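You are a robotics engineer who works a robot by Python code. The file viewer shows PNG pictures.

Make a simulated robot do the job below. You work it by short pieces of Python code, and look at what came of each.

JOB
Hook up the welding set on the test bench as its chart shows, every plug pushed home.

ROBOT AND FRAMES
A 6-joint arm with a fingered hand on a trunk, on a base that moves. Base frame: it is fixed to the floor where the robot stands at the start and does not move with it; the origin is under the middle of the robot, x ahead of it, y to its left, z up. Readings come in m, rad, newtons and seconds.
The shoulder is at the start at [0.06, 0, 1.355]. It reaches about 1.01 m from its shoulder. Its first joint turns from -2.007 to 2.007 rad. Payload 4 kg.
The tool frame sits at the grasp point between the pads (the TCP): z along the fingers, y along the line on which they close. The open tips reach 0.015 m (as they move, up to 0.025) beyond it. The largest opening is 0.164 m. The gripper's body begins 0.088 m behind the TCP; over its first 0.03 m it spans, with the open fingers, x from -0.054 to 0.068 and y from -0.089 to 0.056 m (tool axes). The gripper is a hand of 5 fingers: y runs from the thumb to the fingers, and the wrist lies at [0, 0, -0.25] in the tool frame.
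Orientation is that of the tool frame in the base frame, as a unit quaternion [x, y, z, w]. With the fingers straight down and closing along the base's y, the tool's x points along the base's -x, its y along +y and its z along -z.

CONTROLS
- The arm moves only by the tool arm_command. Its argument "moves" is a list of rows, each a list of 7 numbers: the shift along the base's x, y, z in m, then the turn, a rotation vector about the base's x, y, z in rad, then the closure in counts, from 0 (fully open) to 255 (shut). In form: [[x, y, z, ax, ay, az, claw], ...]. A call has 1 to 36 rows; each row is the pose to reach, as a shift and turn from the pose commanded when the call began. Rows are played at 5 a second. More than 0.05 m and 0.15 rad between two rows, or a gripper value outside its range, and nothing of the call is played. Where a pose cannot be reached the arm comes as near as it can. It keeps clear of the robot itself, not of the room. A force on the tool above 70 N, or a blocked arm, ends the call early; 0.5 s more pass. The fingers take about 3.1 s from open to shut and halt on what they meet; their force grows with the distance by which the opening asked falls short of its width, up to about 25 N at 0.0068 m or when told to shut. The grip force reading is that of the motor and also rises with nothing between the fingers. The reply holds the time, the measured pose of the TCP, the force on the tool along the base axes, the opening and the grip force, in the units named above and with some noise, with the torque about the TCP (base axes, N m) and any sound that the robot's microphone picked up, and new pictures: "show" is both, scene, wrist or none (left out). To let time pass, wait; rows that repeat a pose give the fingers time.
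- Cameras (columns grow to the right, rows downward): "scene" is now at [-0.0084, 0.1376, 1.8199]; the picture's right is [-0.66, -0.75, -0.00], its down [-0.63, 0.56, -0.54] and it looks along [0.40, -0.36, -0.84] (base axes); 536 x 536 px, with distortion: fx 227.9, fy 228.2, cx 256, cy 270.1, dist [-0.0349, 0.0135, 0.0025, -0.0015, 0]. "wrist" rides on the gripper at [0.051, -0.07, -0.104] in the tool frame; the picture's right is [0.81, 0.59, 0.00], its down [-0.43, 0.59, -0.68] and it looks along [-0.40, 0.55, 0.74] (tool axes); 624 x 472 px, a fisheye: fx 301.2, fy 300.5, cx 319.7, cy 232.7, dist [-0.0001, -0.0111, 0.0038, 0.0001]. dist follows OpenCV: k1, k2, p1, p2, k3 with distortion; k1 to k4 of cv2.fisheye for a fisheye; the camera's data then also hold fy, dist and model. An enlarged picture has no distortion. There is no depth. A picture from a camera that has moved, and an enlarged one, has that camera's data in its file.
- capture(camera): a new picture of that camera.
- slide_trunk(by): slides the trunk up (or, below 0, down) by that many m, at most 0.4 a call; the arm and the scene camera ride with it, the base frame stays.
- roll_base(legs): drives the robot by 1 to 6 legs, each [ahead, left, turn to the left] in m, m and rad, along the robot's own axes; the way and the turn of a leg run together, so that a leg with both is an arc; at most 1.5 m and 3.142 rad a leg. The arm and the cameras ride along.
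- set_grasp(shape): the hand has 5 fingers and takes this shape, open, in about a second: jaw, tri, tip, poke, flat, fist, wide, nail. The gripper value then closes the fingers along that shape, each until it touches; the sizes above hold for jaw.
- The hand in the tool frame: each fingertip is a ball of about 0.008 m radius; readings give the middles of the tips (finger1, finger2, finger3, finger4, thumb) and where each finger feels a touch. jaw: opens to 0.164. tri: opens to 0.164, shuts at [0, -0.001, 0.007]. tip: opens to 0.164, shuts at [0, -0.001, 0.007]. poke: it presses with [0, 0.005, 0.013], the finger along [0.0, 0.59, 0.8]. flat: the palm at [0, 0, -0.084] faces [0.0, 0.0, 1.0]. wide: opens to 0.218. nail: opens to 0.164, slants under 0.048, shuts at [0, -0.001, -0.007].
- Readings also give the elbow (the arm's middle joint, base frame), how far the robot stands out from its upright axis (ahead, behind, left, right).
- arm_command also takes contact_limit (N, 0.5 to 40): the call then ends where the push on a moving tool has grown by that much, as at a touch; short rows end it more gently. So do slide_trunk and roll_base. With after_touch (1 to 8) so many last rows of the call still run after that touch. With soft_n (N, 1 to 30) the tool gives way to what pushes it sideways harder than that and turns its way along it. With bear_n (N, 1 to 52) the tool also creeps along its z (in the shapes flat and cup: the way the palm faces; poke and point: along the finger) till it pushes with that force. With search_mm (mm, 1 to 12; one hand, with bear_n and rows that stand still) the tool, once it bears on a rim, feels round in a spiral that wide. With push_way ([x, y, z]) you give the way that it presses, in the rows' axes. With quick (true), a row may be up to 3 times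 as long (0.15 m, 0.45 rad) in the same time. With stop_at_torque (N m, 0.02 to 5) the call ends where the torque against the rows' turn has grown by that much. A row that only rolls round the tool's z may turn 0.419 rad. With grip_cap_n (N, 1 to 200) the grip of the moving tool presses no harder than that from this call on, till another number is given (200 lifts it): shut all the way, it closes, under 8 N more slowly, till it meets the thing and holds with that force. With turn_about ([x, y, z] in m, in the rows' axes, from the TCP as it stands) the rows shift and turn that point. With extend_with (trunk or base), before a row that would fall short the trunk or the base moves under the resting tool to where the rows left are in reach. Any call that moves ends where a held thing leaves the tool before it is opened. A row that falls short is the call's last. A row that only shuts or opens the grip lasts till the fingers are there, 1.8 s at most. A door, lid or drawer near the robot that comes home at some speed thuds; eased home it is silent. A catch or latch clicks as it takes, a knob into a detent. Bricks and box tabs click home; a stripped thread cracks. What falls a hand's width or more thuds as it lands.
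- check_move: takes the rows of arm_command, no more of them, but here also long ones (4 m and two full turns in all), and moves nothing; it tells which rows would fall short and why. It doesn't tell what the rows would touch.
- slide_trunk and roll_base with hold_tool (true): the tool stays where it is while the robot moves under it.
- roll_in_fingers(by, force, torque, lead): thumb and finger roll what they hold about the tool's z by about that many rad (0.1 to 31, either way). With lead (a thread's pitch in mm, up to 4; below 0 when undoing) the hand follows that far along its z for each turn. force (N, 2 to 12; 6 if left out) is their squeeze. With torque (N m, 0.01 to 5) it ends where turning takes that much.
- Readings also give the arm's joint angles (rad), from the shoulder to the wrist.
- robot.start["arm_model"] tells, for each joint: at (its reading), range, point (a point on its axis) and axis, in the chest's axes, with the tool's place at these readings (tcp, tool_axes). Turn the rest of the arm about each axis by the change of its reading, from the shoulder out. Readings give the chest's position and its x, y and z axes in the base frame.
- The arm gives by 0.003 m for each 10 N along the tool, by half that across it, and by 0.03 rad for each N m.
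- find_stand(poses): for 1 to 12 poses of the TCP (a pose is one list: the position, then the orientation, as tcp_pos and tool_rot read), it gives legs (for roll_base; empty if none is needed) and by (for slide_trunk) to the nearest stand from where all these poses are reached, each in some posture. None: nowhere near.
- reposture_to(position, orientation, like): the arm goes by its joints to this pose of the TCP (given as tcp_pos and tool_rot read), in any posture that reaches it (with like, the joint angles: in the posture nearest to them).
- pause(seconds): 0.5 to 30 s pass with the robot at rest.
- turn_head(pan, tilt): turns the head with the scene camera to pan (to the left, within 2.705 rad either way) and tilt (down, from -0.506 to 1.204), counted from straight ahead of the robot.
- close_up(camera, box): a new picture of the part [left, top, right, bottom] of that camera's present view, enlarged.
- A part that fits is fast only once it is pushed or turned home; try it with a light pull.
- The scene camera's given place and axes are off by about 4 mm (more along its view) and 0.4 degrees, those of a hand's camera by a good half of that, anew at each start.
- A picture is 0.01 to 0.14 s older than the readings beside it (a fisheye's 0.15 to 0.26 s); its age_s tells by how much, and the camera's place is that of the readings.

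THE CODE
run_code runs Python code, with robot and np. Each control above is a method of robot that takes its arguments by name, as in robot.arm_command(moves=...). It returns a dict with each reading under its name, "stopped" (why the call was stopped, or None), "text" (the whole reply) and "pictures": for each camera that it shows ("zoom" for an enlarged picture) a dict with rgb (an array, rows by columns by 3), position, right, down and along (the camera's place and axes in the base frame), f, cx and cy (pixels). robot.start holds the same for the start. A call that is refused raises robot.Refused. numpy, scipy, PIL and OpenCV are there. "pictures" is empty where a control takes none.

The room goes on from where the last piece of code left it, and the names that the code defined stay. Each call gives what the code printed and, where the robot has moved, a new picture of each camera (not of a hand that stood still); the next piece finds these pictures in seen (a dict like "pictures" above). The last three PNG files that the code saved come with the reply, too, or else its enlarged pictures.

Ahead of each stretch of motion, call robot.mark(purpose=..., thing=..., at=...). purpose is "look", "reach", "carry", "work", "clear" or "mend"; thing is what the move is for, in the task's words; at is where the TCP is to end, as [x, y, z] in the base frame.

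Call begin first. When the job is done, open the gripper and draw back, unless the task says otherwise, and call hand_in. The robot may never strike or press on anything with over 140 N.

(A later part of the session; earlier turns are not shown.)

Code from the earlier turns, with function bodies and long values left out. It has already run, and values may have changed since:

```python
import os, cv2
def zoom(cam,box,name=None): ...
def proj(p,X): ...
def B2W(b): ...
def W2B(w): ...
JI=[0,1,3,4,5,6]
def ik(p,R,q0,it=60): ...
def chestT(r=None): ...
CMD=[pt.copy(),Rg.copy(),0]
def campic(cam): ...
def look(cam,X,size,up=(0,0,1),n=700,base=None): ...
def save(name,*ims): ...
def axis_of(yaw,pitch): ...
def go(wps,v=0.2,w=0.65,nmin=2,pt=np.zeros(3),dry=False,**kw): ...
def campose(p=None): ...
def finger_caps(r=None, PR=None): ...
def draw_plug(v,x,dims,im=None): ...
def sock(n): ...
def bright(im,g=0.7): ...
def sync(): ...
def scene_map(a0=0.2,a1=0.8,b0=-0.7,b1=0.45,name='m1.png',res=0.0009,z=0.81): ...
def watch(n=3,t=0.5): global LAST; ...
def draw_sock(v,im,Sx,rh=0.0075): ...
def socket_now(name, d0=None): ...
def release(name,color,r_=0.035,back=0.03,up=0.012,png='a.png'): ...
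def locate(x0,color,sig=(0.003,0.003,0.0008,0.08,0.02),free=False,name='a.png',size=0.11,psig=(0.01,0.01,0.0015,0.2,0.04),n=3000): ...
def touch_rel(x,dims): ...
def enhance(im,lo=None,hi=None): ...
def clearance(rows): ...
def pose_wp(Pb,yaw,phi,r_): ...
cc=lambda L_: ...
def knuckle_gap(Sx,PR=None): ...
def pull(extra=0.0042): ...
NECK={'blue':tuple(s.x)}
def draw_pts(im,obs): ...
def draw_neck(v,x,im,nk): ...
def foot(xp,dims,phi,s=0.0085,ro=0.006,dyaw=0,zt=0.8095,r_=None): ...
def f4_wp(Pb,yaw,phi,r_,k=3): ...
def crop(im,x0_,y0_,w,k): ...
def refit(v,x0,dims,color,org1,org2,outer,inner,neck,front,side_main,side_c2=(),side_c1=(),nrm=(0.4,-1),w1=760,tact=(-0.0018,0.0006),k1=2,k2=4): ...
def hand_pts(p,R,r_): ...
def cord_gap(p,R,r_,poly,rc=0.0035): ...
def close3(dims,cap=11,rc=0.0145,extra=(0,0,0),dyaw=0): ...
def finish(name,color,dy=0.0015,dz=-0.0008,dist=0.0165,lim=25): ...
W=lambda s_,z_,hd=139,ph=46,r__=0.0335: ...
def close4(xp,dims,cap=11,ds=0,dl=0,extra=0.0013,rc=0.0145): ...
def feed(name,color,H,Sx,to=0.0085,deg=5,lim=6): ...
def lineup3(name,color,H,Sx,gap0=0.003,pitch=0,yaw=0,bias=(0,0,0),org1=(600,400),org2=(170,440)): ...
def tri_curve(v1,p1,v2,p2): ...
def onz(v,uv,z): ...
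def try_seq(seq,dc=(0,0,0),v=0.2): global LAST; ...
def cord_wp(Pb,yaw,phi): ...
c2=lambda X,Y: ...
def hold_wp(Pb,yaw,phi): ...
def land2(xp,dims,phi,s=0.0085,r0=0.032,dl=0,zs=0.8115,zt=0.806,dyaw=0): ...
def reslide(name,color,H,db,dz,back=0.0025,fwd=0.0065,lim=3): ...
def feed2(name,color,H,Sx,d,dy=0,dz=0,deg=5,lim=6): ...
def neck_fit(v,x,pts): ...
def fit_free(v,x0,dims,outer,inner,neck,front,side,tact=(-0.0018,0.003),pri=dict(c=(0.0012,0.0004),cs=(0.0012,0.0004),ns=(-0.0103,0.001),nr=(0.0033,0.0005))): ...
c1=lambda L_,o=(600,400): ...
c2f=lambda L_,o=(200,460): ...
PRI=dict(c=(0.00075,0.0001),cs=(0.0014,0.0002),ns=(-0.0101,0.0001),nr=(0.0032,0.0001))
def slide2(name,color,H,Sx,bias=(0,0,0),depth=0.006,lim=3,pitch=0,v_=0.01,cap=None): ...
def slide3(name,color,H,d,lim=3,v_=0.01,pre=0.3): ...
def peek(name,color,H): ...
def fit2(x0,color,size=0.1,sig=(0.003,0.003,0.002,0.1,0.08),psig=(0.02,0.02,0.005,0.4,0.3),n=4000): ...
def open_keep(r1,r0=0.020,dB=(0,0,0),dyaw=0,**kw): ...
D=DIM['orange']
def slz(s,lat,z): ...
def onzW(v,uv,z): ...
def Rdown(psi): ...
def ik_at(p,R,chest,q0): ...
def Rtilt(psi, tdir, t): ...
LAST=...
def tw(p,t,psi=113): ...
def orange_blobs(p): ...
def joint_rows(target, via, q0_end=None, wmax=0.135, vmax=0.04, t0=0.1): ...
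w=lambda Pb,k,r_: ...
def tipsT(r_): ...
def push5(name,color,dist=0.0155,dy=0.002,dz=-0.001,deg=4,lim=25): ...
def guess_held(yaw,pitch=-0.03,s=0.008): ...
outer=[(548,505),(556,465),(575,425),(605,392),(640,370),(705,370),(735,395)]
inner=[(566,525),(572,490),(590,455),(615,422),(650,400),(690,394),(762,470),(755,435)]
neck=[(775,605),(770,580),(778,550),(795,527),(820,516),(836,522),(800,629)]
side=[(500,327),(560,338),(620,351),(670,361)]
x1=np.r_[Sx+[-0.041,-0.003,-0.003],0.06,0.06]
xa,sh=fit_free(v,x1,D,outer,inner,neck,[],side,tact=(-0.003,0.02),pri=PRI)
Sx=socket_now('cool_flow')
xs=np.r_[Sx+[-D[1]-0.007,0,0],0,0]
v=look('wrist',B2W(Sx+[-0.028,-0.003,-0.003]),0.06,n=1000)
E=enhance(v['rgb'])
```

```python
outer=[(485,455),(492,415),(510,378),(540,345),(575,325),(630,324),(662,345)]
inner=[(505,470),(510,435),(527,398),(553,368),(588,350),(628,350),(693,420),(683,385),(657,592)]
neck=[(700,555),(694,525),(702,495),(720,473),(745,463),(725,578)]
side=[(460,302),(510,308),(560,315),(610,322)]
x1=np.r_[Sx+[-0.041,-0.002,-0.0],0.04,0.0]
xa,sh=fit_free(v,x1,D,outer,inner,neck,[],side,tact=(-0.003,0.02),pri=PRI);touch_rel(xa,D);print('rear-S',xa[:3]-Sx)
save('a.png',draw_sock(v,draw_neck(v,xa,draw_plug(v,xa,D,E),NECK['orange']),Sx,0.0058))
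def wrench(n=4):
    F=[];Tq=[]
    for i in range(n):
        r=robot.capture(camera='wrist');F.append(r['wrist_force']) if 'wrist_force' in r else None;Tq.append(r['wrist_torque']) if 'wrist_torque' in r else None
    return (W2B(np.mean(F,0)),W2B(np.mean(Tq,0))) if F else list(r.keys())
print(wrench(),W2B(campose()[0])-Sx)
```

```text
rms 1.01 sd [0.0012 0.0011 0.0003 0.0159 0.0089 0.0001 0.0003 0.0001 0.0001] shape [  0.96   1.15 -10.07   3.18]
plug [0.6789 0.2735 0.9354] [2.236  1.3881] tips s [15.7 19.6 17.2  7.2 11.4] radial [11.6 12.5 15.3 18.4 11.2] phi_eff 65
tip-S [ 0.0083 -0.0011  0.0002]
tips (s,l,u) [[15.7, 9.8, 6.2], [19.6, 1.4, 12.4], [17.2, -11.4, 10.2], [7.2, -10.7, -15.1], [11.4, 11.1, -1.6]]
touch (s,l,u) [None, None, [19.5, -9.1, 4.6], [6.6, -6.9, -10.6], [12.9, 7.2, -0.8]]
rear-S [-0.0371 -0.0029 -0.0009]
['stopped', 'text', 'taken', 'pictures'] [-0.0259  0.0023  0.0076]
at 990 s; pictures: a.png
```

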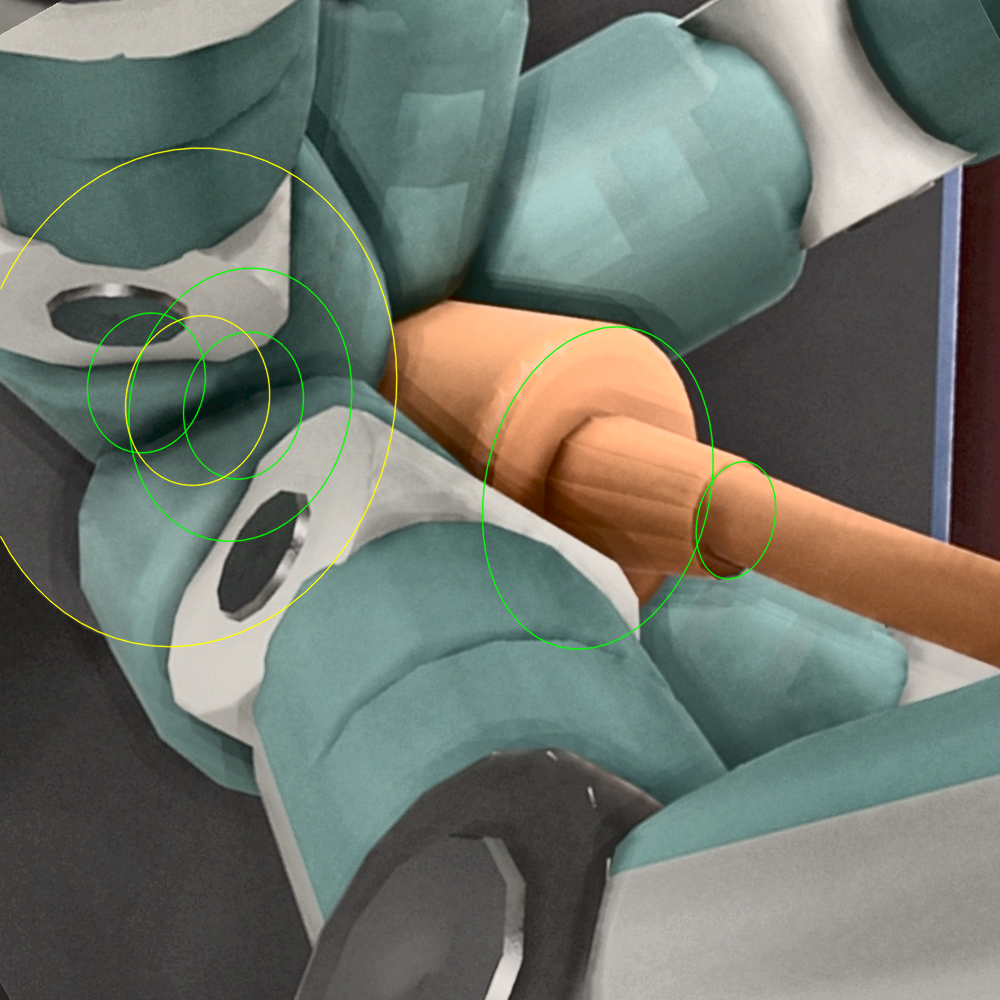

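```python
p0=CMD[0].copy()
r=go([(p0+B2W([0.002,-0.0012,0.0003]),CMD[1],CMD[2]),(p0+B2W([0.0095,-0.0012,0.0006]),CMD[1],CMD[2])],v=0.02,contact_limit=20,quiet=True)
print(W2B(r['wrist_force']),'snap' in r['text'])
if r['stopped']:sync()
watch(1);print(W2B(LAST['mean force']))
Sx=socket_now('cool_flow');xs=np.r_[Sx+[-D[1],0,0],0,0];touch_rel(xs,D);print(knuckle_gap(Sx))
v=look('wrist',B2W(Sx+[-0.02,0,0]),0.065,n=800);save('a.png',draw_sock(v,draw_neck(v,xs,draw_plug(v,xs,D,enhance(v['rgb'])),NECK['orange']),Sx,0.0058))
```

```text
>> heard: snap
[-18.2377  -1.3259   2.6   ] True
w 0.0165 ff 24.7 F [-17.39, 3.44, 3.65] r [ 5.3  7.7 16.7 27.5 11.8] z [4.4 4.8 5.3 6.4 4. ] ang4 200 touch [0, 0, 1, 1, 1]
[-17.7234  -0.3536   3.65  ]
rings shift [-0.0011  0.0047  0.0011] {'cool_cold': (57, 0.04), 'cool_flow': (14, 0.27)}
own ring [-0.0012  0.0043  0.0006] [(15, 0.05)]
tips (s,l,u) [[16.4, 7.7, 6.4], [19.5, -1.5, 12.6], [18.9, -13.8, 10.0], [9.3, -13.1, -15.0], [12.3, 9.2, -2.1]]
touch (s,l,u) [None, None, [20.6, -11.8, 4.7], [8.1, -9.1, -10.0], [13.6, 5.5, -0.4]]
[ 6.1  3.   3.6 13.2 10.2]
at 992 s; pictures: scene, wrist, a.png
```

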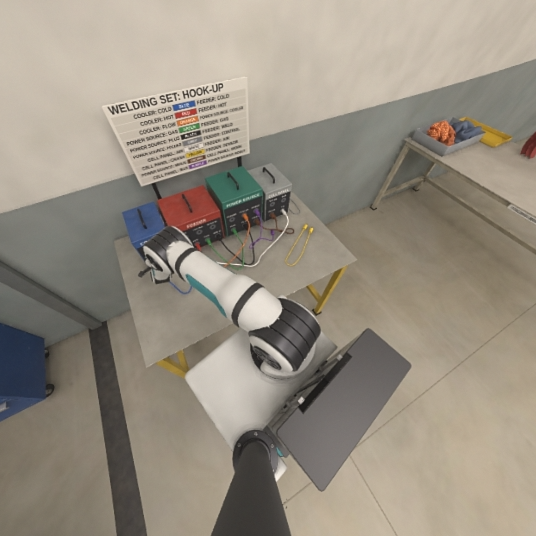

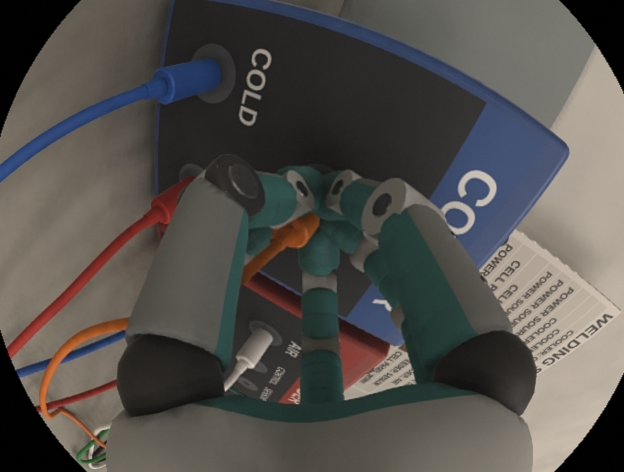

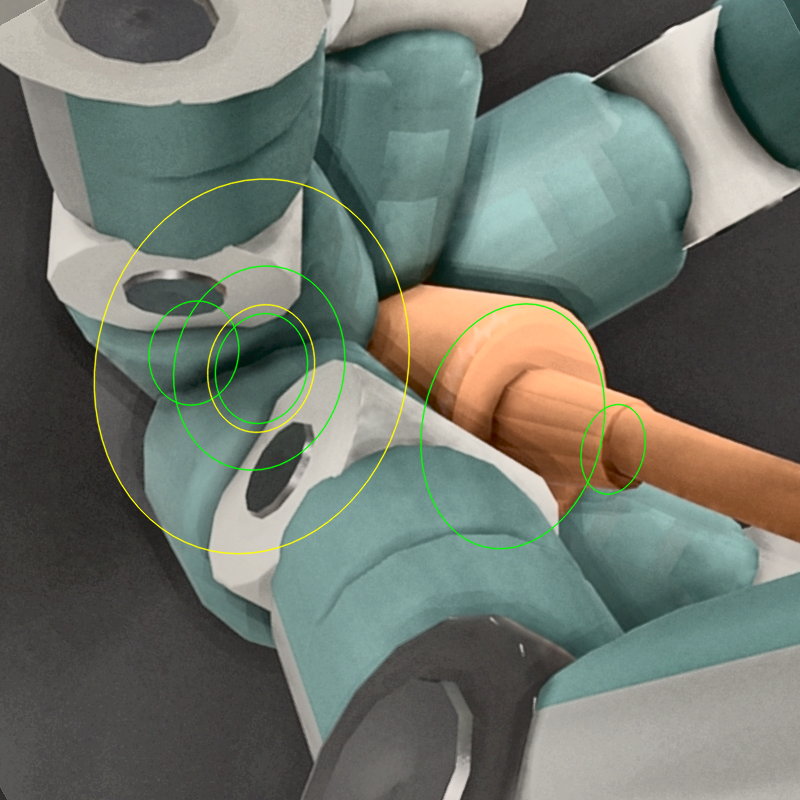

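```python
pull(0.0036)
if W2B(LAST['wrist_force'])[0]>1.5:_=release('cool_flow','orange',r_=0.036)
L=scene_map(0.2,1.02,-0.72,0.1,'m1.png',res=0.0008)
vs=look('scene',B2W([0.6,-0.33,0.84]),0.42,n=1000);save('b.png',bright(vs['rgb'],0.8))
```

```text
pull F [ 3.9995  2.3075 -1.9   ]
w 0.056 ff 0.1 F [0.05, -0.29, 0.09] r [35.8 36.3 35.1 36.  35.9] z [6.8 5.8 7.4 5.8 7. ] ang4 198 touch []
rings shift [-0.0008  0.0052  0.0006] {'cool_cold': (56, 0.09), 'cool_flow': (56, 0.16)}
n 51 med err mm 0.03
cool_flow orange front of body minus socket [-0.0025  0.0009  0.0004] angles [-1.4915 -1.3062]
at 997 s; pictures: scene, wrist, a.png, m1.png, b.png
```

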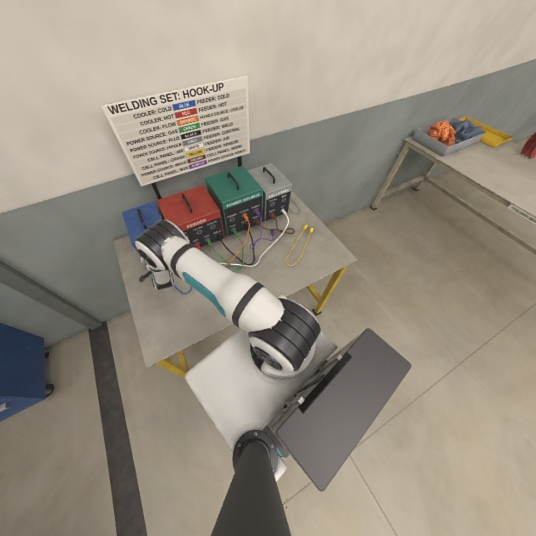

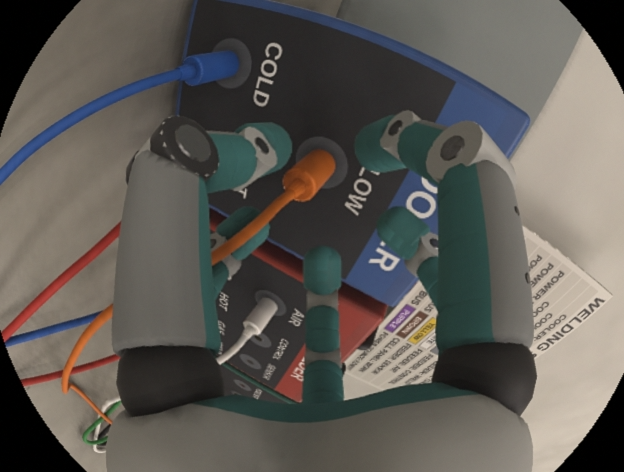

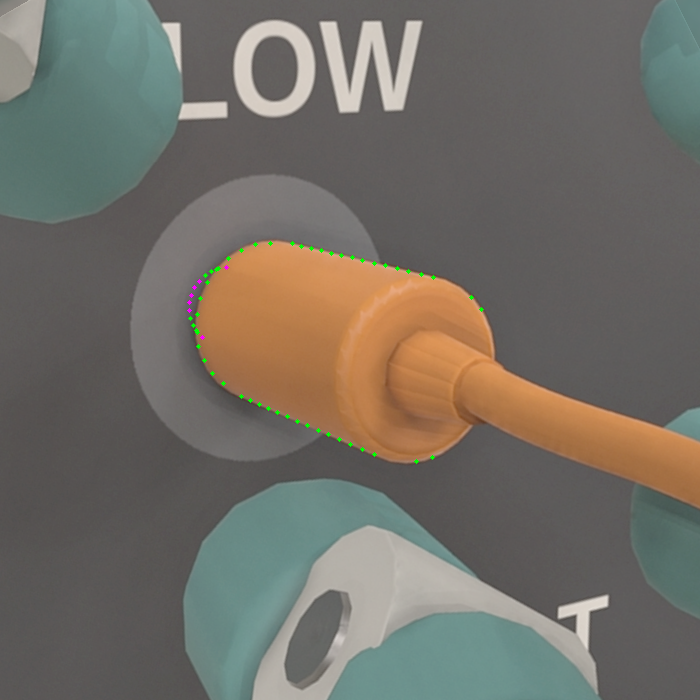

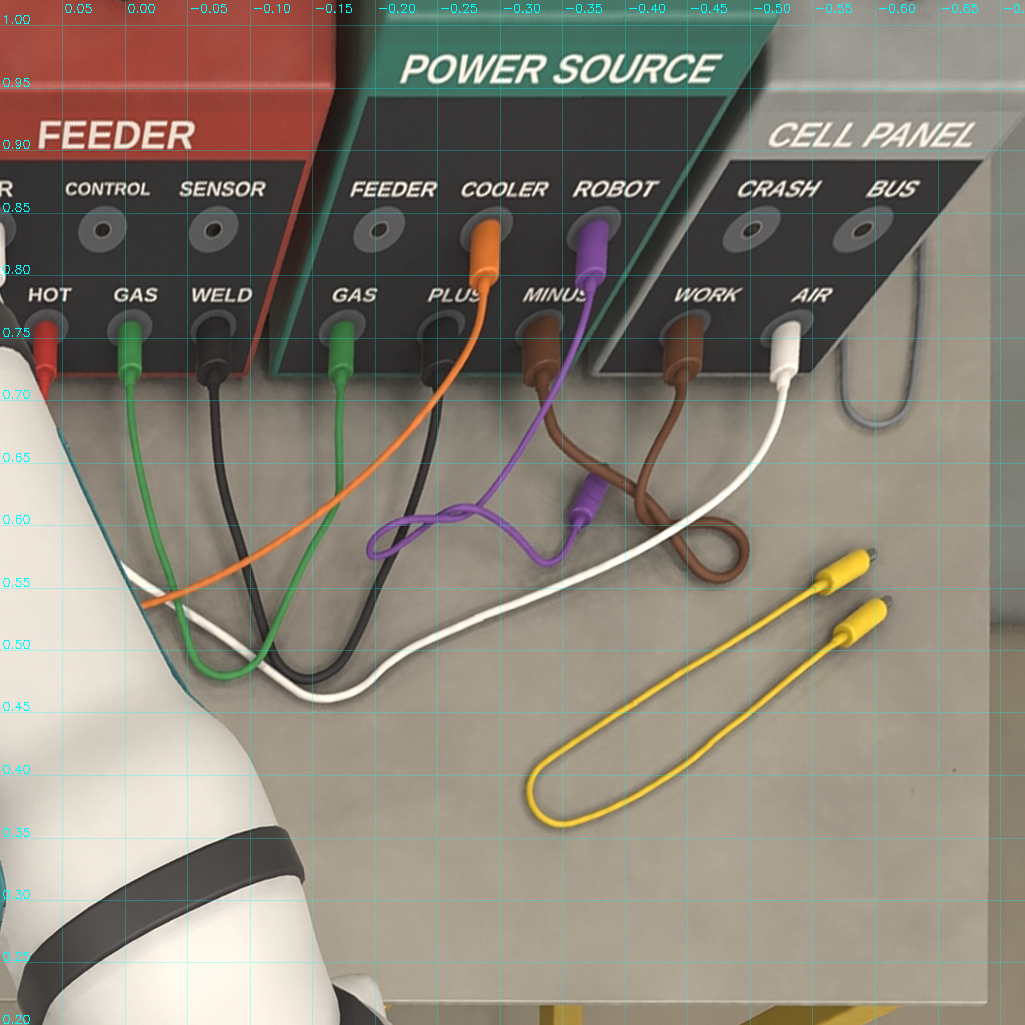

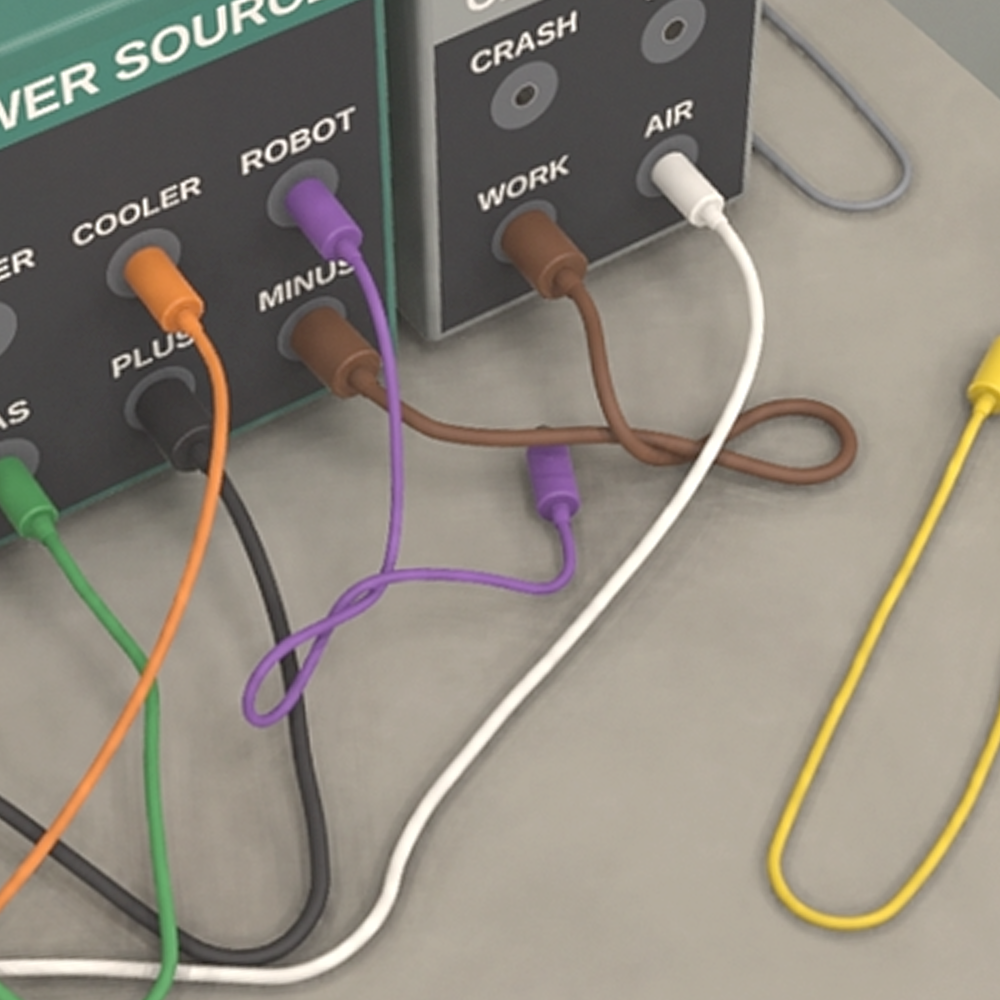

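```python
ps=campic('scene');z1=zoom('scene',[290,250,380,340]);save('a.png',z1['rgb'])
print('foot',W2B(onzW(ps,(316,312),0.0)))
poses={'c_bus47':pose_wp(sock('c_bus')+[-0.036,0,0],0,47,0.029),'c_bus67':pose_wp(sock('c_bus')+[-0.03,0,-0.015],0,67,0.02),'c_crash50':pose_wp(sock('c_crash')+[-0.036,0,0],0,50,0.029),
'ps_feeder50':pose_wp(sock('ps_feeder')+[-0.036,0,0],0,50,0.029),'f_sensor50':pose_wp(sock('f_sensor')+[-0.036,0,0],0,50,0.029),'f_control50':pose_wp(sock('f_control')+[-0.036,0,0],0,50,0.029),
'yel':pose_wp([0.55,-0.56,0.808],-58,46,0.033),'tail':pose_wp([0.59,-0.30,0.815],-115,40,0.03),'greyU':pose_wp([0.72,-0.6,0.808],0,25,0.01),'front':pose_wp([0.30,-0.5,0.808],0,25,0.01),'grey':pose_wp([0.5,-0.55,0.808],0,46,0.03)}
for st in [(0.011,-0.238),(0.03,-0.30),(0.05,-0.33),(0.0,-0.33)]:
    ch=B2W([st[0],st[1],1.386]);print(st,ch.round(3))
    for k,w_ in poses.items():
        q,e=ik(w_[0]-ch,w_[1],np.array([0.5,1.3,1.4,0.6 if k in('yel','tail') else 0,-0.5,0.8]));print('   ',k,q.round(2),round(e,3))
```

```text
foot [ 0.2569 -0.6528  0.    ]
(0.011, -0.238) [-0.04  -0.235  1.386]
    c_bus47 [ 0.77  1.16  1.63 -0.85 -0.54  1.  ] 0.0
    c_bus67 [ 0.83  1.36  1.58 -0.68 -1.01  0.77] 0.0
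    c_crash50 [ 0.64  1.13  1.77 -0.55 -0.66  0.79] 0.0
    ps_feeder50 [ 0.06  1.1   1.88  0.18 -0.72  0.59] 0.0
    f_sensor50 [-0.19  1.13  1.78  0.51 -0.66  0.48] 0.0
    f_control50 [-0.33  1.16  1.66  0.76 -0.62  0.35] 0.0
    yel [ 0.68  1.41  1.62  0.61 -0.71  0.54] 0.0
    tail [ 0.12  1.53  1.1   2.44 -1.04  0.12] 0.0
    greyU [ 0.82  1.74  0.58 -2.63 -0.51  2.76] 0.0
    front [ 1.35  1.29  2.06 -0.81 -0.56  0.27] 0.0
    grey [ 1.11  1.41  1.67 -0.94 -0.77  0.7 ] 0.0
(0.03, -0.3) [-0.035 -0.299  1.386]
    c_bus47 [ 0.68  1.11  1.79 -0.62 -0.61  0.82] 0.0
    c_bus67 [ 0.74  1.32  1.73 -0.54 -1.1   0.68] 0.0
    c_crash50 [ 0.53  1.1   1.89 -0.36 -0.73  0.7 ] 0.0
    ps_feeder50 [-0.09  1.1   1.9   0.35 -0.73  0.56] 0.0
    f_sensor50 [-0.32  1.14  1.75  0.69 -0.66  0.41] 0.0
    f_control50 [-0.45  1.19  1.59  0.96 -0.62  0.24] 0.0
    yel [ 0.56  1.39  1.74  0.67 -0.8   0.62] 0.0
    tail [ 0.01  1.51  1.15  2.51 -1.05  0.19] 0.0
    greyU [ 0.75  1.55  0.99 -2.36 -0.31  2.52] 0.0
    front [ 1.31  1.32  2.19 -0.64 -0.69  0.09] 0.0
    grey [ 1.04  1.39  1.83 -0.77 -0.86  0.55] 0.0
(0.05, -0.33) [-0.022 -0.333  1.386]
    c_bus47 [ 0.64  1.08  1.88 -0.51 -0.66  0.75] 0.0
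    c_bus67 [ 0.7   1.31  1.83 -0.48 -1.17  0.63] 0.0
    c_crash50 [ 0.47  1.08  1.97 -0.28 -0.79  0.66] 0.0
    ps_feeder50 [-0.17  1.09  1.92  0.43 -0.76  0.56] 0.0
    f_sensor50 [-0.4   1.14  1.75  0.79 -0.67  0.39] 0.0
    f_control50 [-0.52  1.19  1.58  1.05 -0.63  0.2 ] 0.0
    yel [ 0.5   1.39  1.82  0.69 -0.85  0.69] 0.0
    tail [-0.05  1.49  1.21  2.53 -1.03  0.24] 0.0
    greyU [ 0.72  1.48  1.16 -2.07 -0.24  2.24] 0.0
    front [ 1.33  1.36  2.25 -0.58 -0.76 -0.  ] 0.0
    grey [ 1.02  1.4   1.92 -0.71 -0.93  0.47] 0.0
(0.0, -0.33) [-0.07  -0.322  1.386]
    c_bus47 [ 0.6   1.12  1.74 -0.54 -0.57  0.83] 0.0
    c_bus67 [ 0.64  1.33  1.7  -0.45 -1.07  0.68] 0.0
    c_crash50 [ 0.45  1.11  1.83 -0.28 -0.68  0.7 ] 0.0
    ps_feeder50 [-0.13  1.13  1.78  0.44 -0.65  0.5 ] 0.0
    f_sensor50 [-0.34  1.18  1.6   0.81 -0.59  0.29] 0.0
    f_control50 [-0.46  1.25  1.43  1.1  -0.57  0.08] 0.0
    yel [ 0.46  1.4   1.68  0.8  -0.76  0.57] 0.0
    tail [-0.03  1.59  0.95  2.57 -1.15  0.13] 0.0
    greyU [ 0.68  1.58  0.91 -2.48 -0.32  2.7 ] 0.0
    front [ 1.14  1.33  2.21 -0.52 -0.74  0.15] 0.0
    grey [ 0.92  1.39  1.83 -0.66 -0.87  0.56] 0.0
at 997 s; pictures: a.png
```

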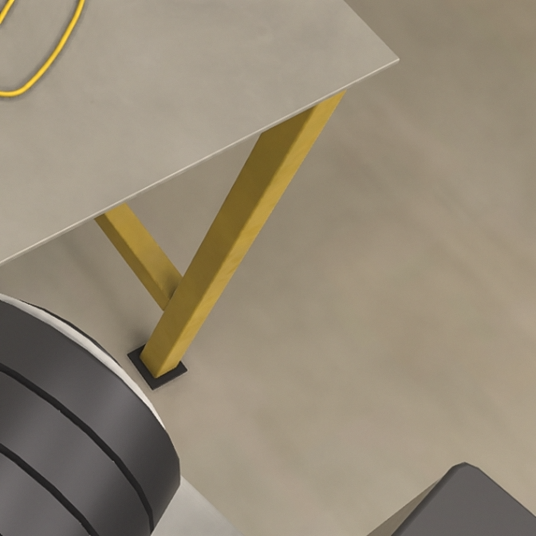

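```python
sync();T=np.array(LAST['fingertips']);M0=W2B(CMD[0]+CMD[1]@(0.5*(T[3]+T[4])));print(M0,LAST['robot x, y, heading'])
bx,by,bh=LAST['robot x, y, heading'];dW=np.array([-0.03-bx,-0.31-by,0]);dB=W2B(dW);print(dB)
tgt=np.array([0.53,-0.25,0.96])-dB
wps=[pose_wp(M0+[-0.045,0.003,0.06],-3,60,0.036),pose_wp([0.48,0.19,0.99],-30,48,0.032),pose_wp(tgt,-65,40,0.030)]
rows=go(wps,dry=True);print(clearance(rows).min(0))
robot.mark(purpose='reach',thing='purple lead (its free end lies under the brown lead)',at=B2W([0.59,-0.31,0.83]).tolist())
r=go(wps,v=0.2,w=0.65,quiet=True)
c_,s_=np.cos(bh),np.sin(bh)
r=robot.roll_base(legs=[[float(c_*dW[0]+s_*dW[1]),float(-s_*dW[0]+c_*dW[1]),0.0]]);LAST=r;print(r['stopped'],r['robot x, y, heading'],r['chest position']);sync();print(W2B(CMD[0]))
vw=look('wrist',B2W([0.60,-0.32,0.82]),0.24,n=1000);save('a.png',bright(vw['rgb'],0.8))
vs=look('scene',B2W([0.60,-0.32,0.82]),0.26,n=1000);save('b.png',bright(vs['rgb'],0.8))
```

```text
[0.6563 0.2788 0.9267] [-0.1101, 0.0593, 0.01]
[ 0.1571 -0.3437  0.    ]
rows 12 maxerr 8.085505001219708e-06 margins [1.6417 1.2252 0.5143 1.0939 0.5989 2.5984] min|q6| 0.7134758478114692 end [-0.2258  0.9296  2.0513  1.7684 -0.7135  0.3861]
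[0.124  0.0265]
None [-0.0337, -0.3095, 0.005] [-0.0264, -0.3057, 1.386]
[ 0.5365 -0.2571  0.9824]
at 1002 s; pictures: scene, wrist, a.png, b.png
```

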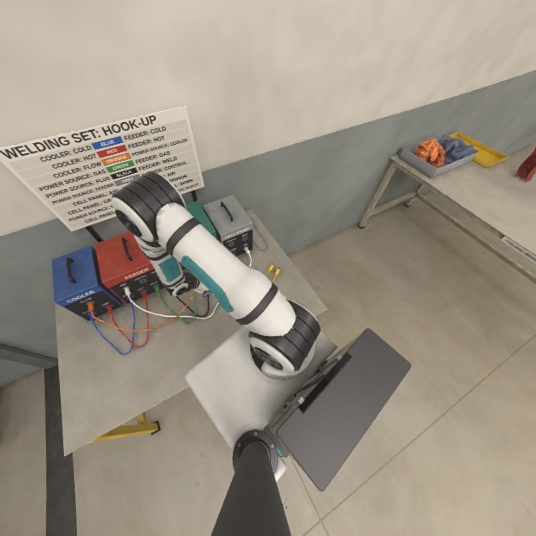

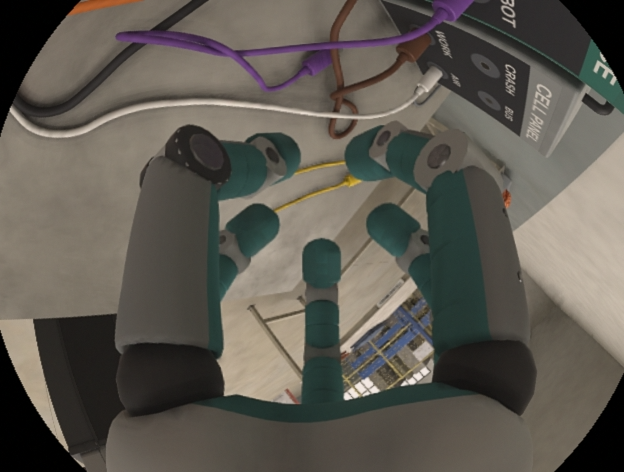

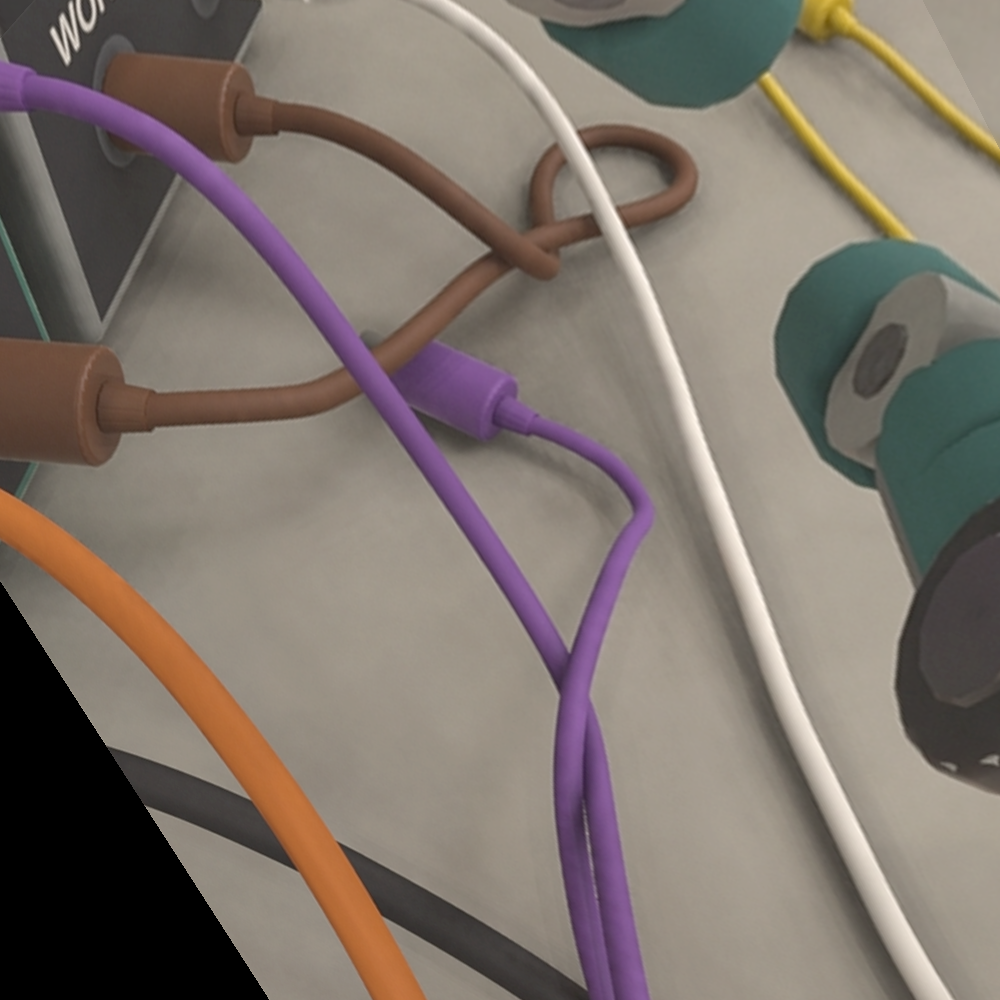

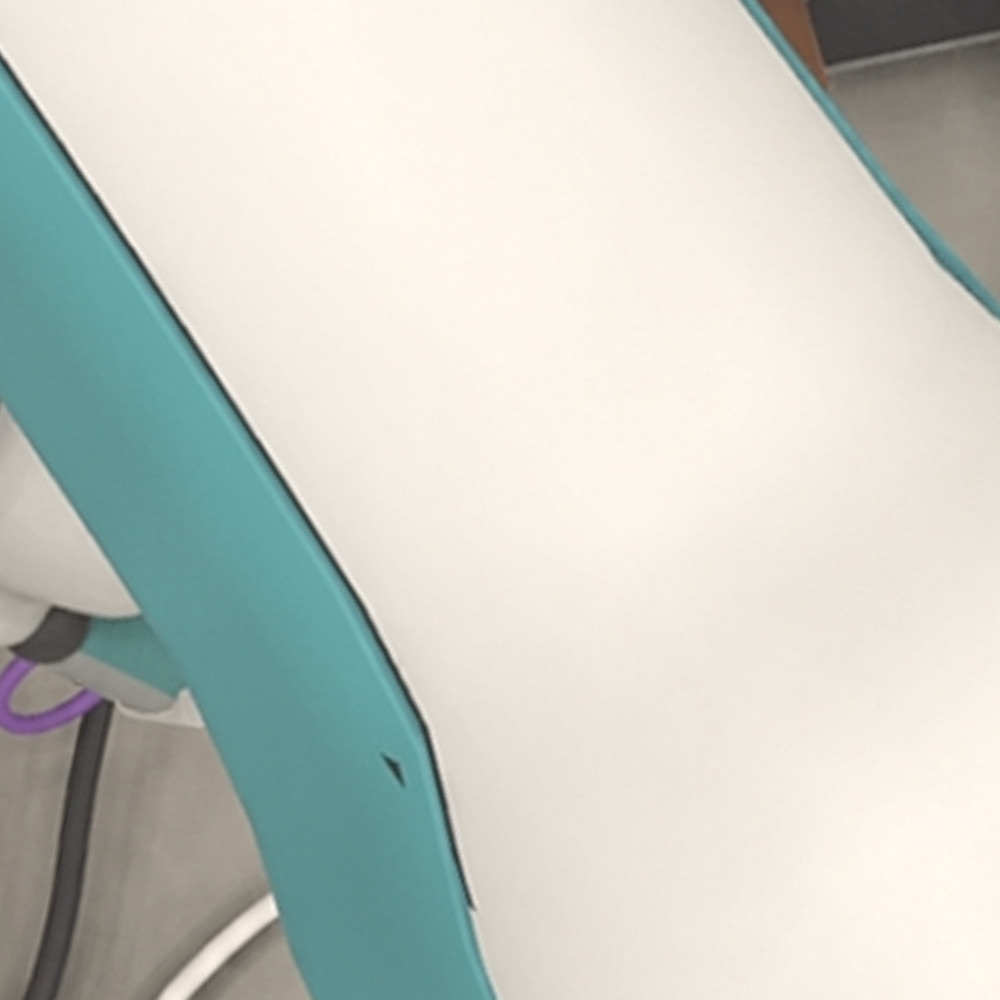

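```python
def vcam(pos,X,size,n):
    X=np.array(X,float);d=np.linalg.norm(X-pos);al=(X-pos)/d;rt=np.cross(al,[0,0,1]);rt/=np.linalg.norm(rt)
    return {'position':np.array(pos),'right':rt,'down':np.cross(al,rt),'along':al,'f':n*d/size,'cx':n/2,'cy':n/2}
v0=vcam(np.array(ps['position']),B2W([0.6,-0.33,0.84]),0.42,1000)
Tl=tri_curve(vw,[(530,425),(590,448),(632,485),(645,515),(625,555),(598,620),(575,690),(568,770),(580,880)],v0,[(560,515),(569,545),(568,572),(550,589),(510,586),(460,579),(410,574),(370,581),(340,603),(320,650)]);print('tail\n',Tl.round(3))
Sl=tri_curve(vw,[(100,112),(200,170),(290,280),(380,390),(470,520),(555,665)],v0,[(352,252),(375,300),(391,370),(397,450),(395,530),(385,585)]);print('S\n',Sl.round(3))
Wl=tri_curve(vw,[(530,85),(600,200),(660,340),(705,480),(745,600),(800,735),(880,890)],v0,[(755,330),(735,410),(700,475),(650,550),(590,620),(520,695),(450,780),(405,850)]);print('white\n',Wl.round(3))
Bl=tri_curve(vw,[(170,408),(250,403),(330,388),(410,340),(480,275)],v0,[(385,395),(420,420),(470,436),(540,437),(610,437),(680,445)]);print('brown\n',Bl.round(3))
xu,v=locate(np.r_[0.603,-0.36,0.813,np.radians(-25),np.radians(-5)],'purple',sig=(0.004,0.004,0.002,0.1,0.08),psig=(0.02,0.02,0.005,0.3,0.2),size=0.09)
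```

```text
tail
 [[ 0.598 -0.363  0.8    0.   ]
 [ 0.58  -0.352  0.805  0.   ]
 [ 0.569 -0.338  0.809  0.   ]
 [ 0.566 -0.313  0.829  0.   ]
 [ 0.57  -0.29   0.845  0.   ]
 [ 0.574 -0.263  0.86   0.   ]
 [ 0.577 -0.247  0.862  0.   ]
 [ 0.576 -0.235  0.855  0.   ]
 [ 0.572 -0.222  0.84   0.002]]
S
 [[ 0.666 -0.308  0.928  0.   ]
 [ 0.649 -0.304  0.921  0.   ]
 [ 0.635 -0.3    0.902  0.   ]
 [ 0.618 -0.292  0.885  0.   ]
 [ 0.6   -0.279  0.865  0.   ]
 [ 0.581 -0.26   0.847  0.001]]
white
 [[ 0.611 -0.469  0.837  0.   ]
 [ 0.586 -0.434  0.823  0.   ]
 [ 0.565 -0.388  0.813  0.   ]
 [ 0.55  -0.345  0.806  0.   ]
 [ 0.539 -0.311  0.803  0.   ]
 [ 0.526 -0.277  0.802  0.   ]
 [ 0.51  -0.243  0.802  0.   ]]
brown
 [[ 0.68  -0.324  0.836  0.   ]
 [ 0.661 -0.329  0.836  0.   ]
 [ 0.644 -0.339  0.833  0.001]
 [ 0.622 -0.332  0.859  0.   ]
 [ 0.614 -0.382  0.835  0.   ]]
n 41 med err mm 0.04
purple [ 0.5993 -0.3494  0.8175] [-28.0707  -3.8768] [0.0093 0.034  0.005  0.0115]
at 1002 s; pictures: a.png
```

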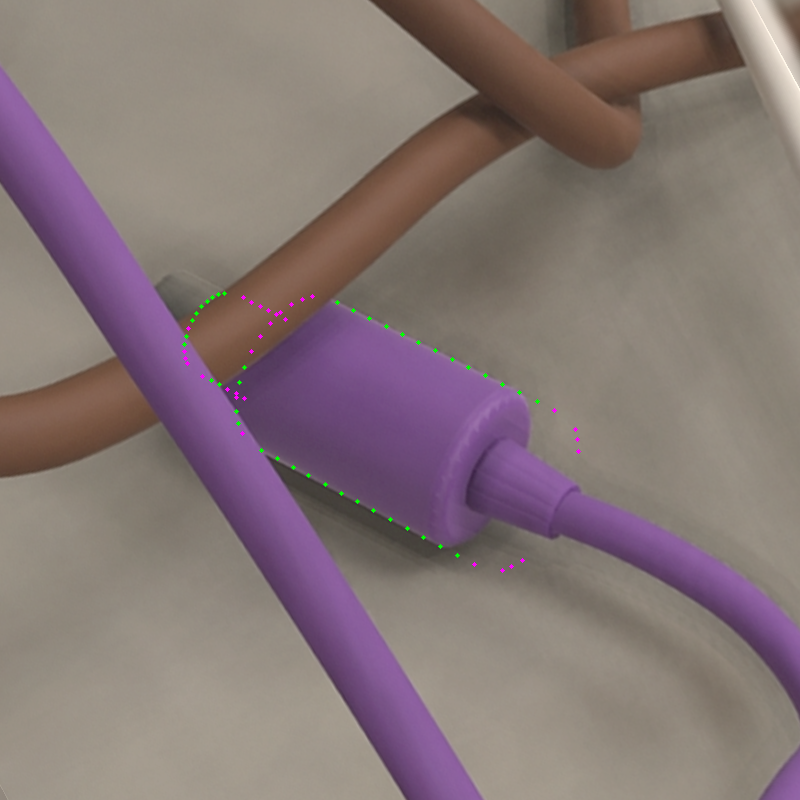

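```python
print([onz(vw,uv,0.8095).round(4) for uv in [(500,405),(535,425),(590,448),(632,485)]])
x1=np.r_[onz(vw,(500,405),0.8105),np.radians(-28),np.radians(-1)]
xu,v=locate(x1,'purple',sig=(0.001,0.001,0.001,0.04,0.03),psig=(0.002,0.002,0.002,0.2,0.1),size=0.09)
fu=W2B(axis_of(xu[3],0));nk=xu[:3]-0.0101*fu
tailP=np.array([nk,onz(vw,(590,448),0.811),onz(vw,(632,485),0.814),[0.566,-0.313,0.829],[0.57,-0.29,0.845],[0.574,-0.263,0.86],[0.577,-0.247,0.862],[0.572,-0.222,0.85],[0.555,-0.19,0.84]]);print(tailP.round(3))
brownP=np.array([[0.67,-0.315,0.858],[0.655,-0.325,0.846],[0.642,-0.338,0.838],[0.628,-0.36,0.835],[0.614,-0.385,0.83],[0.60,-0.41,0.82]])
SP=Sl[:,:3];WP=Wl[:,:3]
Cg=nk-0.011*fu;Cg[2]=0.8085
res=[]
for yaw in range(-110,11,15):
    for ph in (5,15,25,35,42):
        w_=pose_wp(Cg,yaw,ph,0.022)
        g=[cord_gap(w_[0],w_[1],0.022,pl,0.003)[0] for pl in (tailP[2:],SP,brownP,WP)]
        X,rad,K=hand_pts(w_[0],w_[1],0.022);c,Rc=chestT();q,e=ik(Rc.T@(w_[0]-c),Rc.T@w_[1],np.array(LAST['joint angles'])[JI])
        print(yaw,ph,g,'panel %.0f'%(1000*(0.714-(X[:,0]+rad).max())),q[3:].round(2),round(e,3))
```

```text
[array([ 0.6056, -0.3605,  0.8095]), array([ 0.5955, -0.3546,  0.8095]), array([ 0.5803, -0.3486,  0.8095]), array([ 0.5686, -0.3377,  0.8095])]
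n 35 med err mm 0.06
purple [ 0.605  -0.3546  0.8146] [-26.23    -1.8371] [0.0093 0.034  0.005  0.0115]
[[ 0.596 -0.35   0.815]
 [ 0.58  -0.347  0.811]
 [ 0.569 -0.334  0.814]
 [ 0.566 -0.313  0.829]
 [ 0.57  -0.29   0.845]
 [ 0.574 -0.263  0.86 ]
 [ 0.577 -0.247  0.862]
 [ 0.572 -0.222  0.85 ]
 [ 0.555 -0.19   0.84 ]]
-110 5 [np.float64(-11.1), np.float64(14.8), np.float64(-10.3), np.float64(-9.4)] panel 13 [ 2.86 -0.29 -0.42] 0.0
-110 15 [np.float64(-12.1), np.float64(-3.4), np.float64(-10.8), np.float64(-5.7)] panel 6 [ 2.55 -0.45 -0.05] 0.0
-110 25 [np.float64(-11.1), np.float64(-14.7), np.float64(-8.3), np.float64(-1.6)] panel -0 [ 2.44 -0.64  0.11] 0.0
-110 35 [np.float64(-8.3), np.float64(-6.4), np.float64(-6.0), np.float64(2.5)] panel -6 [ 2.39 -0.84  0.18] 0.0
-110 42 [np.float64(-6.1), np.float64(-20.4), np.float64(-4.8), np.float64(5.3)] panel -10 [ 2.38 -0.99  0.2 ] 0.0
-95 5 [np.float64(-11.0), np.float64(1.3), np.float64(-7.8), np.float64(-9.0)] panel 13 [ 2.82 -0.27 -0.65] 0.0
-95 15 [np.float64(-11.7), np.float64(-8.8), np.float64(-11.8), np.float64(-5.5)] panel 12 [ 2.38 -0.38 -0.14] 0.0
-95 25 [np.float64(-10.5), np.float64(-10.9), np.float64(-11.2), np.float64(-1.8)] panel 10 [ 2.21 -0.54  0.1 ] 0.0
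-95 35 [np.float64(-8.9), np.float64(-6.8), np.float64(-8.1), np.float64(2.1)] panel 9 [ 2.15 -0.72  0.2 ] 0.0
-95 42 [np.float64(-7.7), np.float64(-9.3), np.float64(-6.4), np.float64(4.7)] panel 8 [ 2.14 -0.86  0.24] 0.0
-80 5 [np.float64(-6.4), np.float64(-19.1), np.float64(-6.0), np.float64(-7.0)] panel 20 [ 2.8  -0.25 -0.89] 0.0
-80 15 [np.float64(-7.5), np.float64(-4.2), np.float64(-10.1), np.float64(-3.4)] panel 24 [ 2.17 -0.31 -0.19] 0.0
-80 25 [np.float64(-7.7), np.float64(-9.6), np.float64(-12.0), np.float64(-0.0)] panel 27 [ 1.91 -0.46  0.15] 0.0
-80 35 [np.float64(-6.9), np.float64(-7.9), np.float64(-7.8), np.float64(2.9)] panel 30 [ 1.83 -0.63  0.29] 0.0
-80 42 [np.float64(-5.9), np.float64(-6.3), np.float64(-5.0), np.float64(1.4)] panel 32 [ 1.82 -0.76  0.34] 0.0
-65 5 [np.float64(-1.4), np.float64(-5.8), np.float64(-10.2), np.float64(-4.1)] panel 33 [ 2.81 -0.22 -1.16] 0.0
-65 15 [np.float64(-2.5), np.float64(0.2), np.float64(-12.8), np.float64(-0.3)] panel 41 [ 1.9  -0.24 -0.18] 0.0
-65 25 [np.float64(-3.0), np.float64(-3.9), np.float64(-7.8), np.float64(0.6)] panel 49 [ 1.53 -0.4   0.27] 0.0
-65 35 [np.float64(-2.6), np.float64(-6.9), np.float64(-3.6), np.float64(-1.7)] panel 56 [ 1.45 -0.59  0.44] 0.0
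-65 42 [np.float64(-7.1), np.float64(-9.0), np.float64(-0.6), np.float64(-4.1)] panel 61 [ 1.45 -0.71  0.49] 0.0
-50 5 [np.float64(3.8), np.float64(8.5), np.float64(-12.7), np.float64(0.4)] panel 50 [ 2.84 -0.2  -1.45] 0.0
-50 15 [np.float64(2.3), np.float64(6.8), np.float64(-12.1), np.float64(-0.2)] panel 57 [ 1.54 -0.19 -0.09] 0.0
-50 25 [np.float64(-5.1), np.float64(3.1), np.float64(-6.4), np.float64(-1.9)] panel 63 [ 1.1  -0.38  0.42] 0.0
-50 35 [np.float64(-13.0), np.float64(-2.1), np.float64(-0.3), np.float64(-4.6)] panel 69 [ 1.03 -0.59  0.58] 0.0
-50 42 [np.float64(-5.4), np.float64(-5.7), np.float64(3.4), np.float64(-6.6)] panel 74 [ 1.04 -0.73  0.64] 0.0
-35 5 [np.float64(-3.6), np.float64(8.0), np.float64(-1.1), np.float64(0.7)] panel 56 [ 2.86 -0.18 -1.79] 0.017
-35 15 [np.float64(-10.2), np.float64(2.8), np.float64(-8.7), np.float64(-1.1)] panel 64 [ 1.08 -0.15  0.09] 0.0
-35 25 [np.float64(-9.9), np.float64(-1.1), np.float64(-9.4), np.float64(-3.3)] panel 72 [ 0.68 -0.39  0.55] 0.0
-35 35 [np.float64(-1.3), np.float64(-3.5), np.float64(-2.8), np.float64(-6.7)] panel 79 [ 0.64 -0.63  0.66] 0.0
-35 42 [np.float64(4.6), np.float64(-4.4), np.float64(1.5), np.float64(-8.9)] panel 85 [ 0.66 -0.79  0.71] 0.0
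-20 5 [np.float64(-8.0), np.float64(-0.4), np.float64(-4.0), np.float64(1.3)] panel 47 [ 2.86 -0.17 -2.17] 0.052
-20 15 [np.float64(-12.3), np.float64(-2.9), np.float64(-8.2), np.float64(-1.0)] panel 56 [ 0.52 -0.13  0.37] 0.0
-20 25 [np.float64(-6.2), np.float64(-3.7), np.float64(-9.9), np.float64(-4.3)] panel 67 [ 0.31 -0.4   0.61] 0.0
-20 35 [np.float64(-1.5), np.float64(-4.1), np.float64(-2.9), np.float64(-7.4)] panel 80 [ 0.29 -0.68  0.67] 0.0
-20 42 [np.float64(1.1), np.float64(-3.4), np.float64(1.4), np.float64(-9.5)] panel 87 [ 0.3  -0.86  0.69] 0.0
-5 5 [np.float64(-10.3), np.float64(-6.7), np.float64(-10.0), np.float64(3.0)] panel 43 [0.03 0.16 0.57] 0.0
-5 15 [np.float64(-11.9), np.float64(-6.0), np.float64(-10.4), np.float64(-0.3)] panel 53 [-0.08 -0.13  0.68] 0.0
-5 25 [np.float64(-7.7), np.float64(-4.5), np.float64(-7.7), np.float64(-3.7)] panel 64 [-0.04 -0.41  0.64] 0.0
-5 35 [np.float64(-4.7), np.float64(-3.8), np.float64(-0.4), np.float64(-7.5)] panel 77 [-0.03 -0.69  0.63] 0.0
-5 42 [np.float64(-2.6), np.float64(-0.4), np.float64(3.7), np.float64(-10.4)] panel 85 [-0.03 -0.88  0.63] 0.0
10 5 [np.float64(-11.4), np.float64(-9.4), np.float64(-11.5), np.float64(5.8)] panel 44 [0.17 0.17 0.17] 0.0
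10 15 [np.float64(-10.3), np.float64(-5.6), np.float64(-12.7), np.float64(1.8)] panel 53 [-0.66 -0.14  0.98] 0.0
10 25 [np.float64(-8.8), np.float64(-2.5), np.float64(-7.7), np.float64(-2.8)] panel 65 [-0.39 -0.4   0.67] 0.0
10 35 [np.float64(-6.8), np.float64(5.4), np.float64(-4.6), np.float64(-7.2)] panel 78 [-0.36 -0.67  0.59] 0.0
10 42 [np.float64(-5.3), np.float64(11.3), np.float64(-1.5), np.float64(-9.7)] panel 85 [-0.37 -0.85  0.56] 0.0
at 1002 s; pictures: a.png
```

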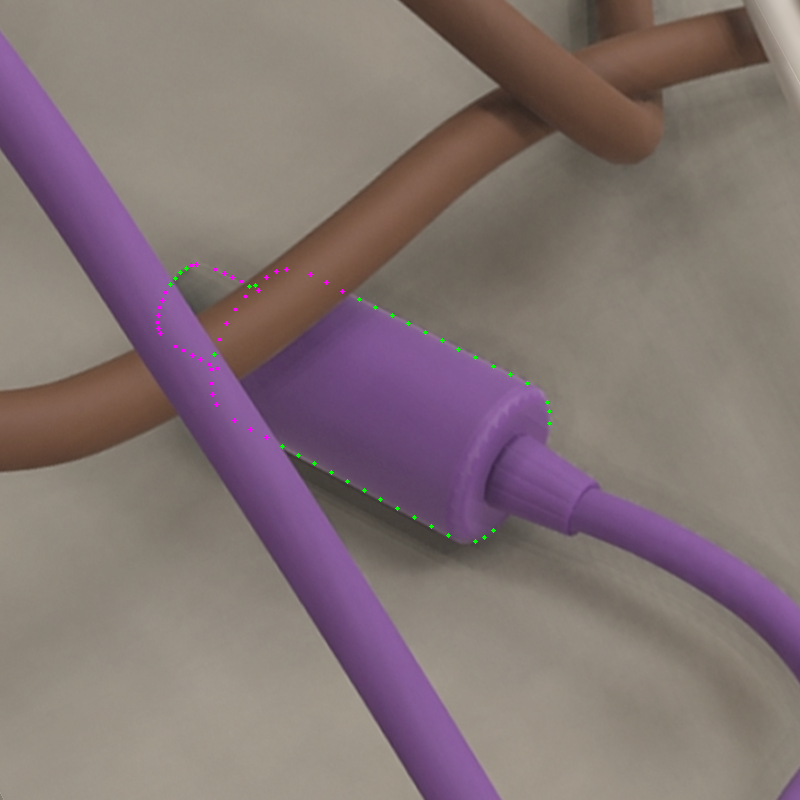

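```python
Cg=np.array([0.5855,-0.349,0.8085]);sync()
wps=[pose_wp(Cg+[-0.018,0.025,0.075],-54,32,0.025),pose_wp(Cg+[-0.004,0.003,0.03],-50,30,0.024)]
rows=go(wps,v=0.1,dry=True);print(clearance(rows).min(0))
robot.mark(purpose='reach',thing='purple lead (cord behind its free plug)',at=B2W(Cg+[0,0,0.012]).tolist())
r=go(wps,v=0.1,w=0.5,quiet=True);watch(1)
vw2=look('wrist',B2W([0.59,-0.345,0.815]),0.14,n=1000);im=bright(vw2['rgb'],0.8).copy()
for p_ in list(tailP[:4])+[Cg]:
    u_=proj(vw2,B2W(p_));cv2.circle(im,(int(u_[0]),int(u_[1])),4,(0,255,0),1)
save('a.png',im)
```

```text
rows 10 maxerr 1.947453973766143e-06 margins [1.7424 1.2486 0.5206 1.1074 0.7081 2.4946] min|q6| 0.4826373135559134 end [ 0.1478  1.2172  1.8515  1.0531 -0.4826  0.5073]
[0.027  0.0675]
w 0.0326 ff 0.0 F [0.42, -0.2, 0.13] r [24.  25.  24.2 23.8 23.2] z [6.9 6.  6.7 6.7 7.2] ang4 200 touch []
at 1006 s; pictures: scene, wrist, a.png
```

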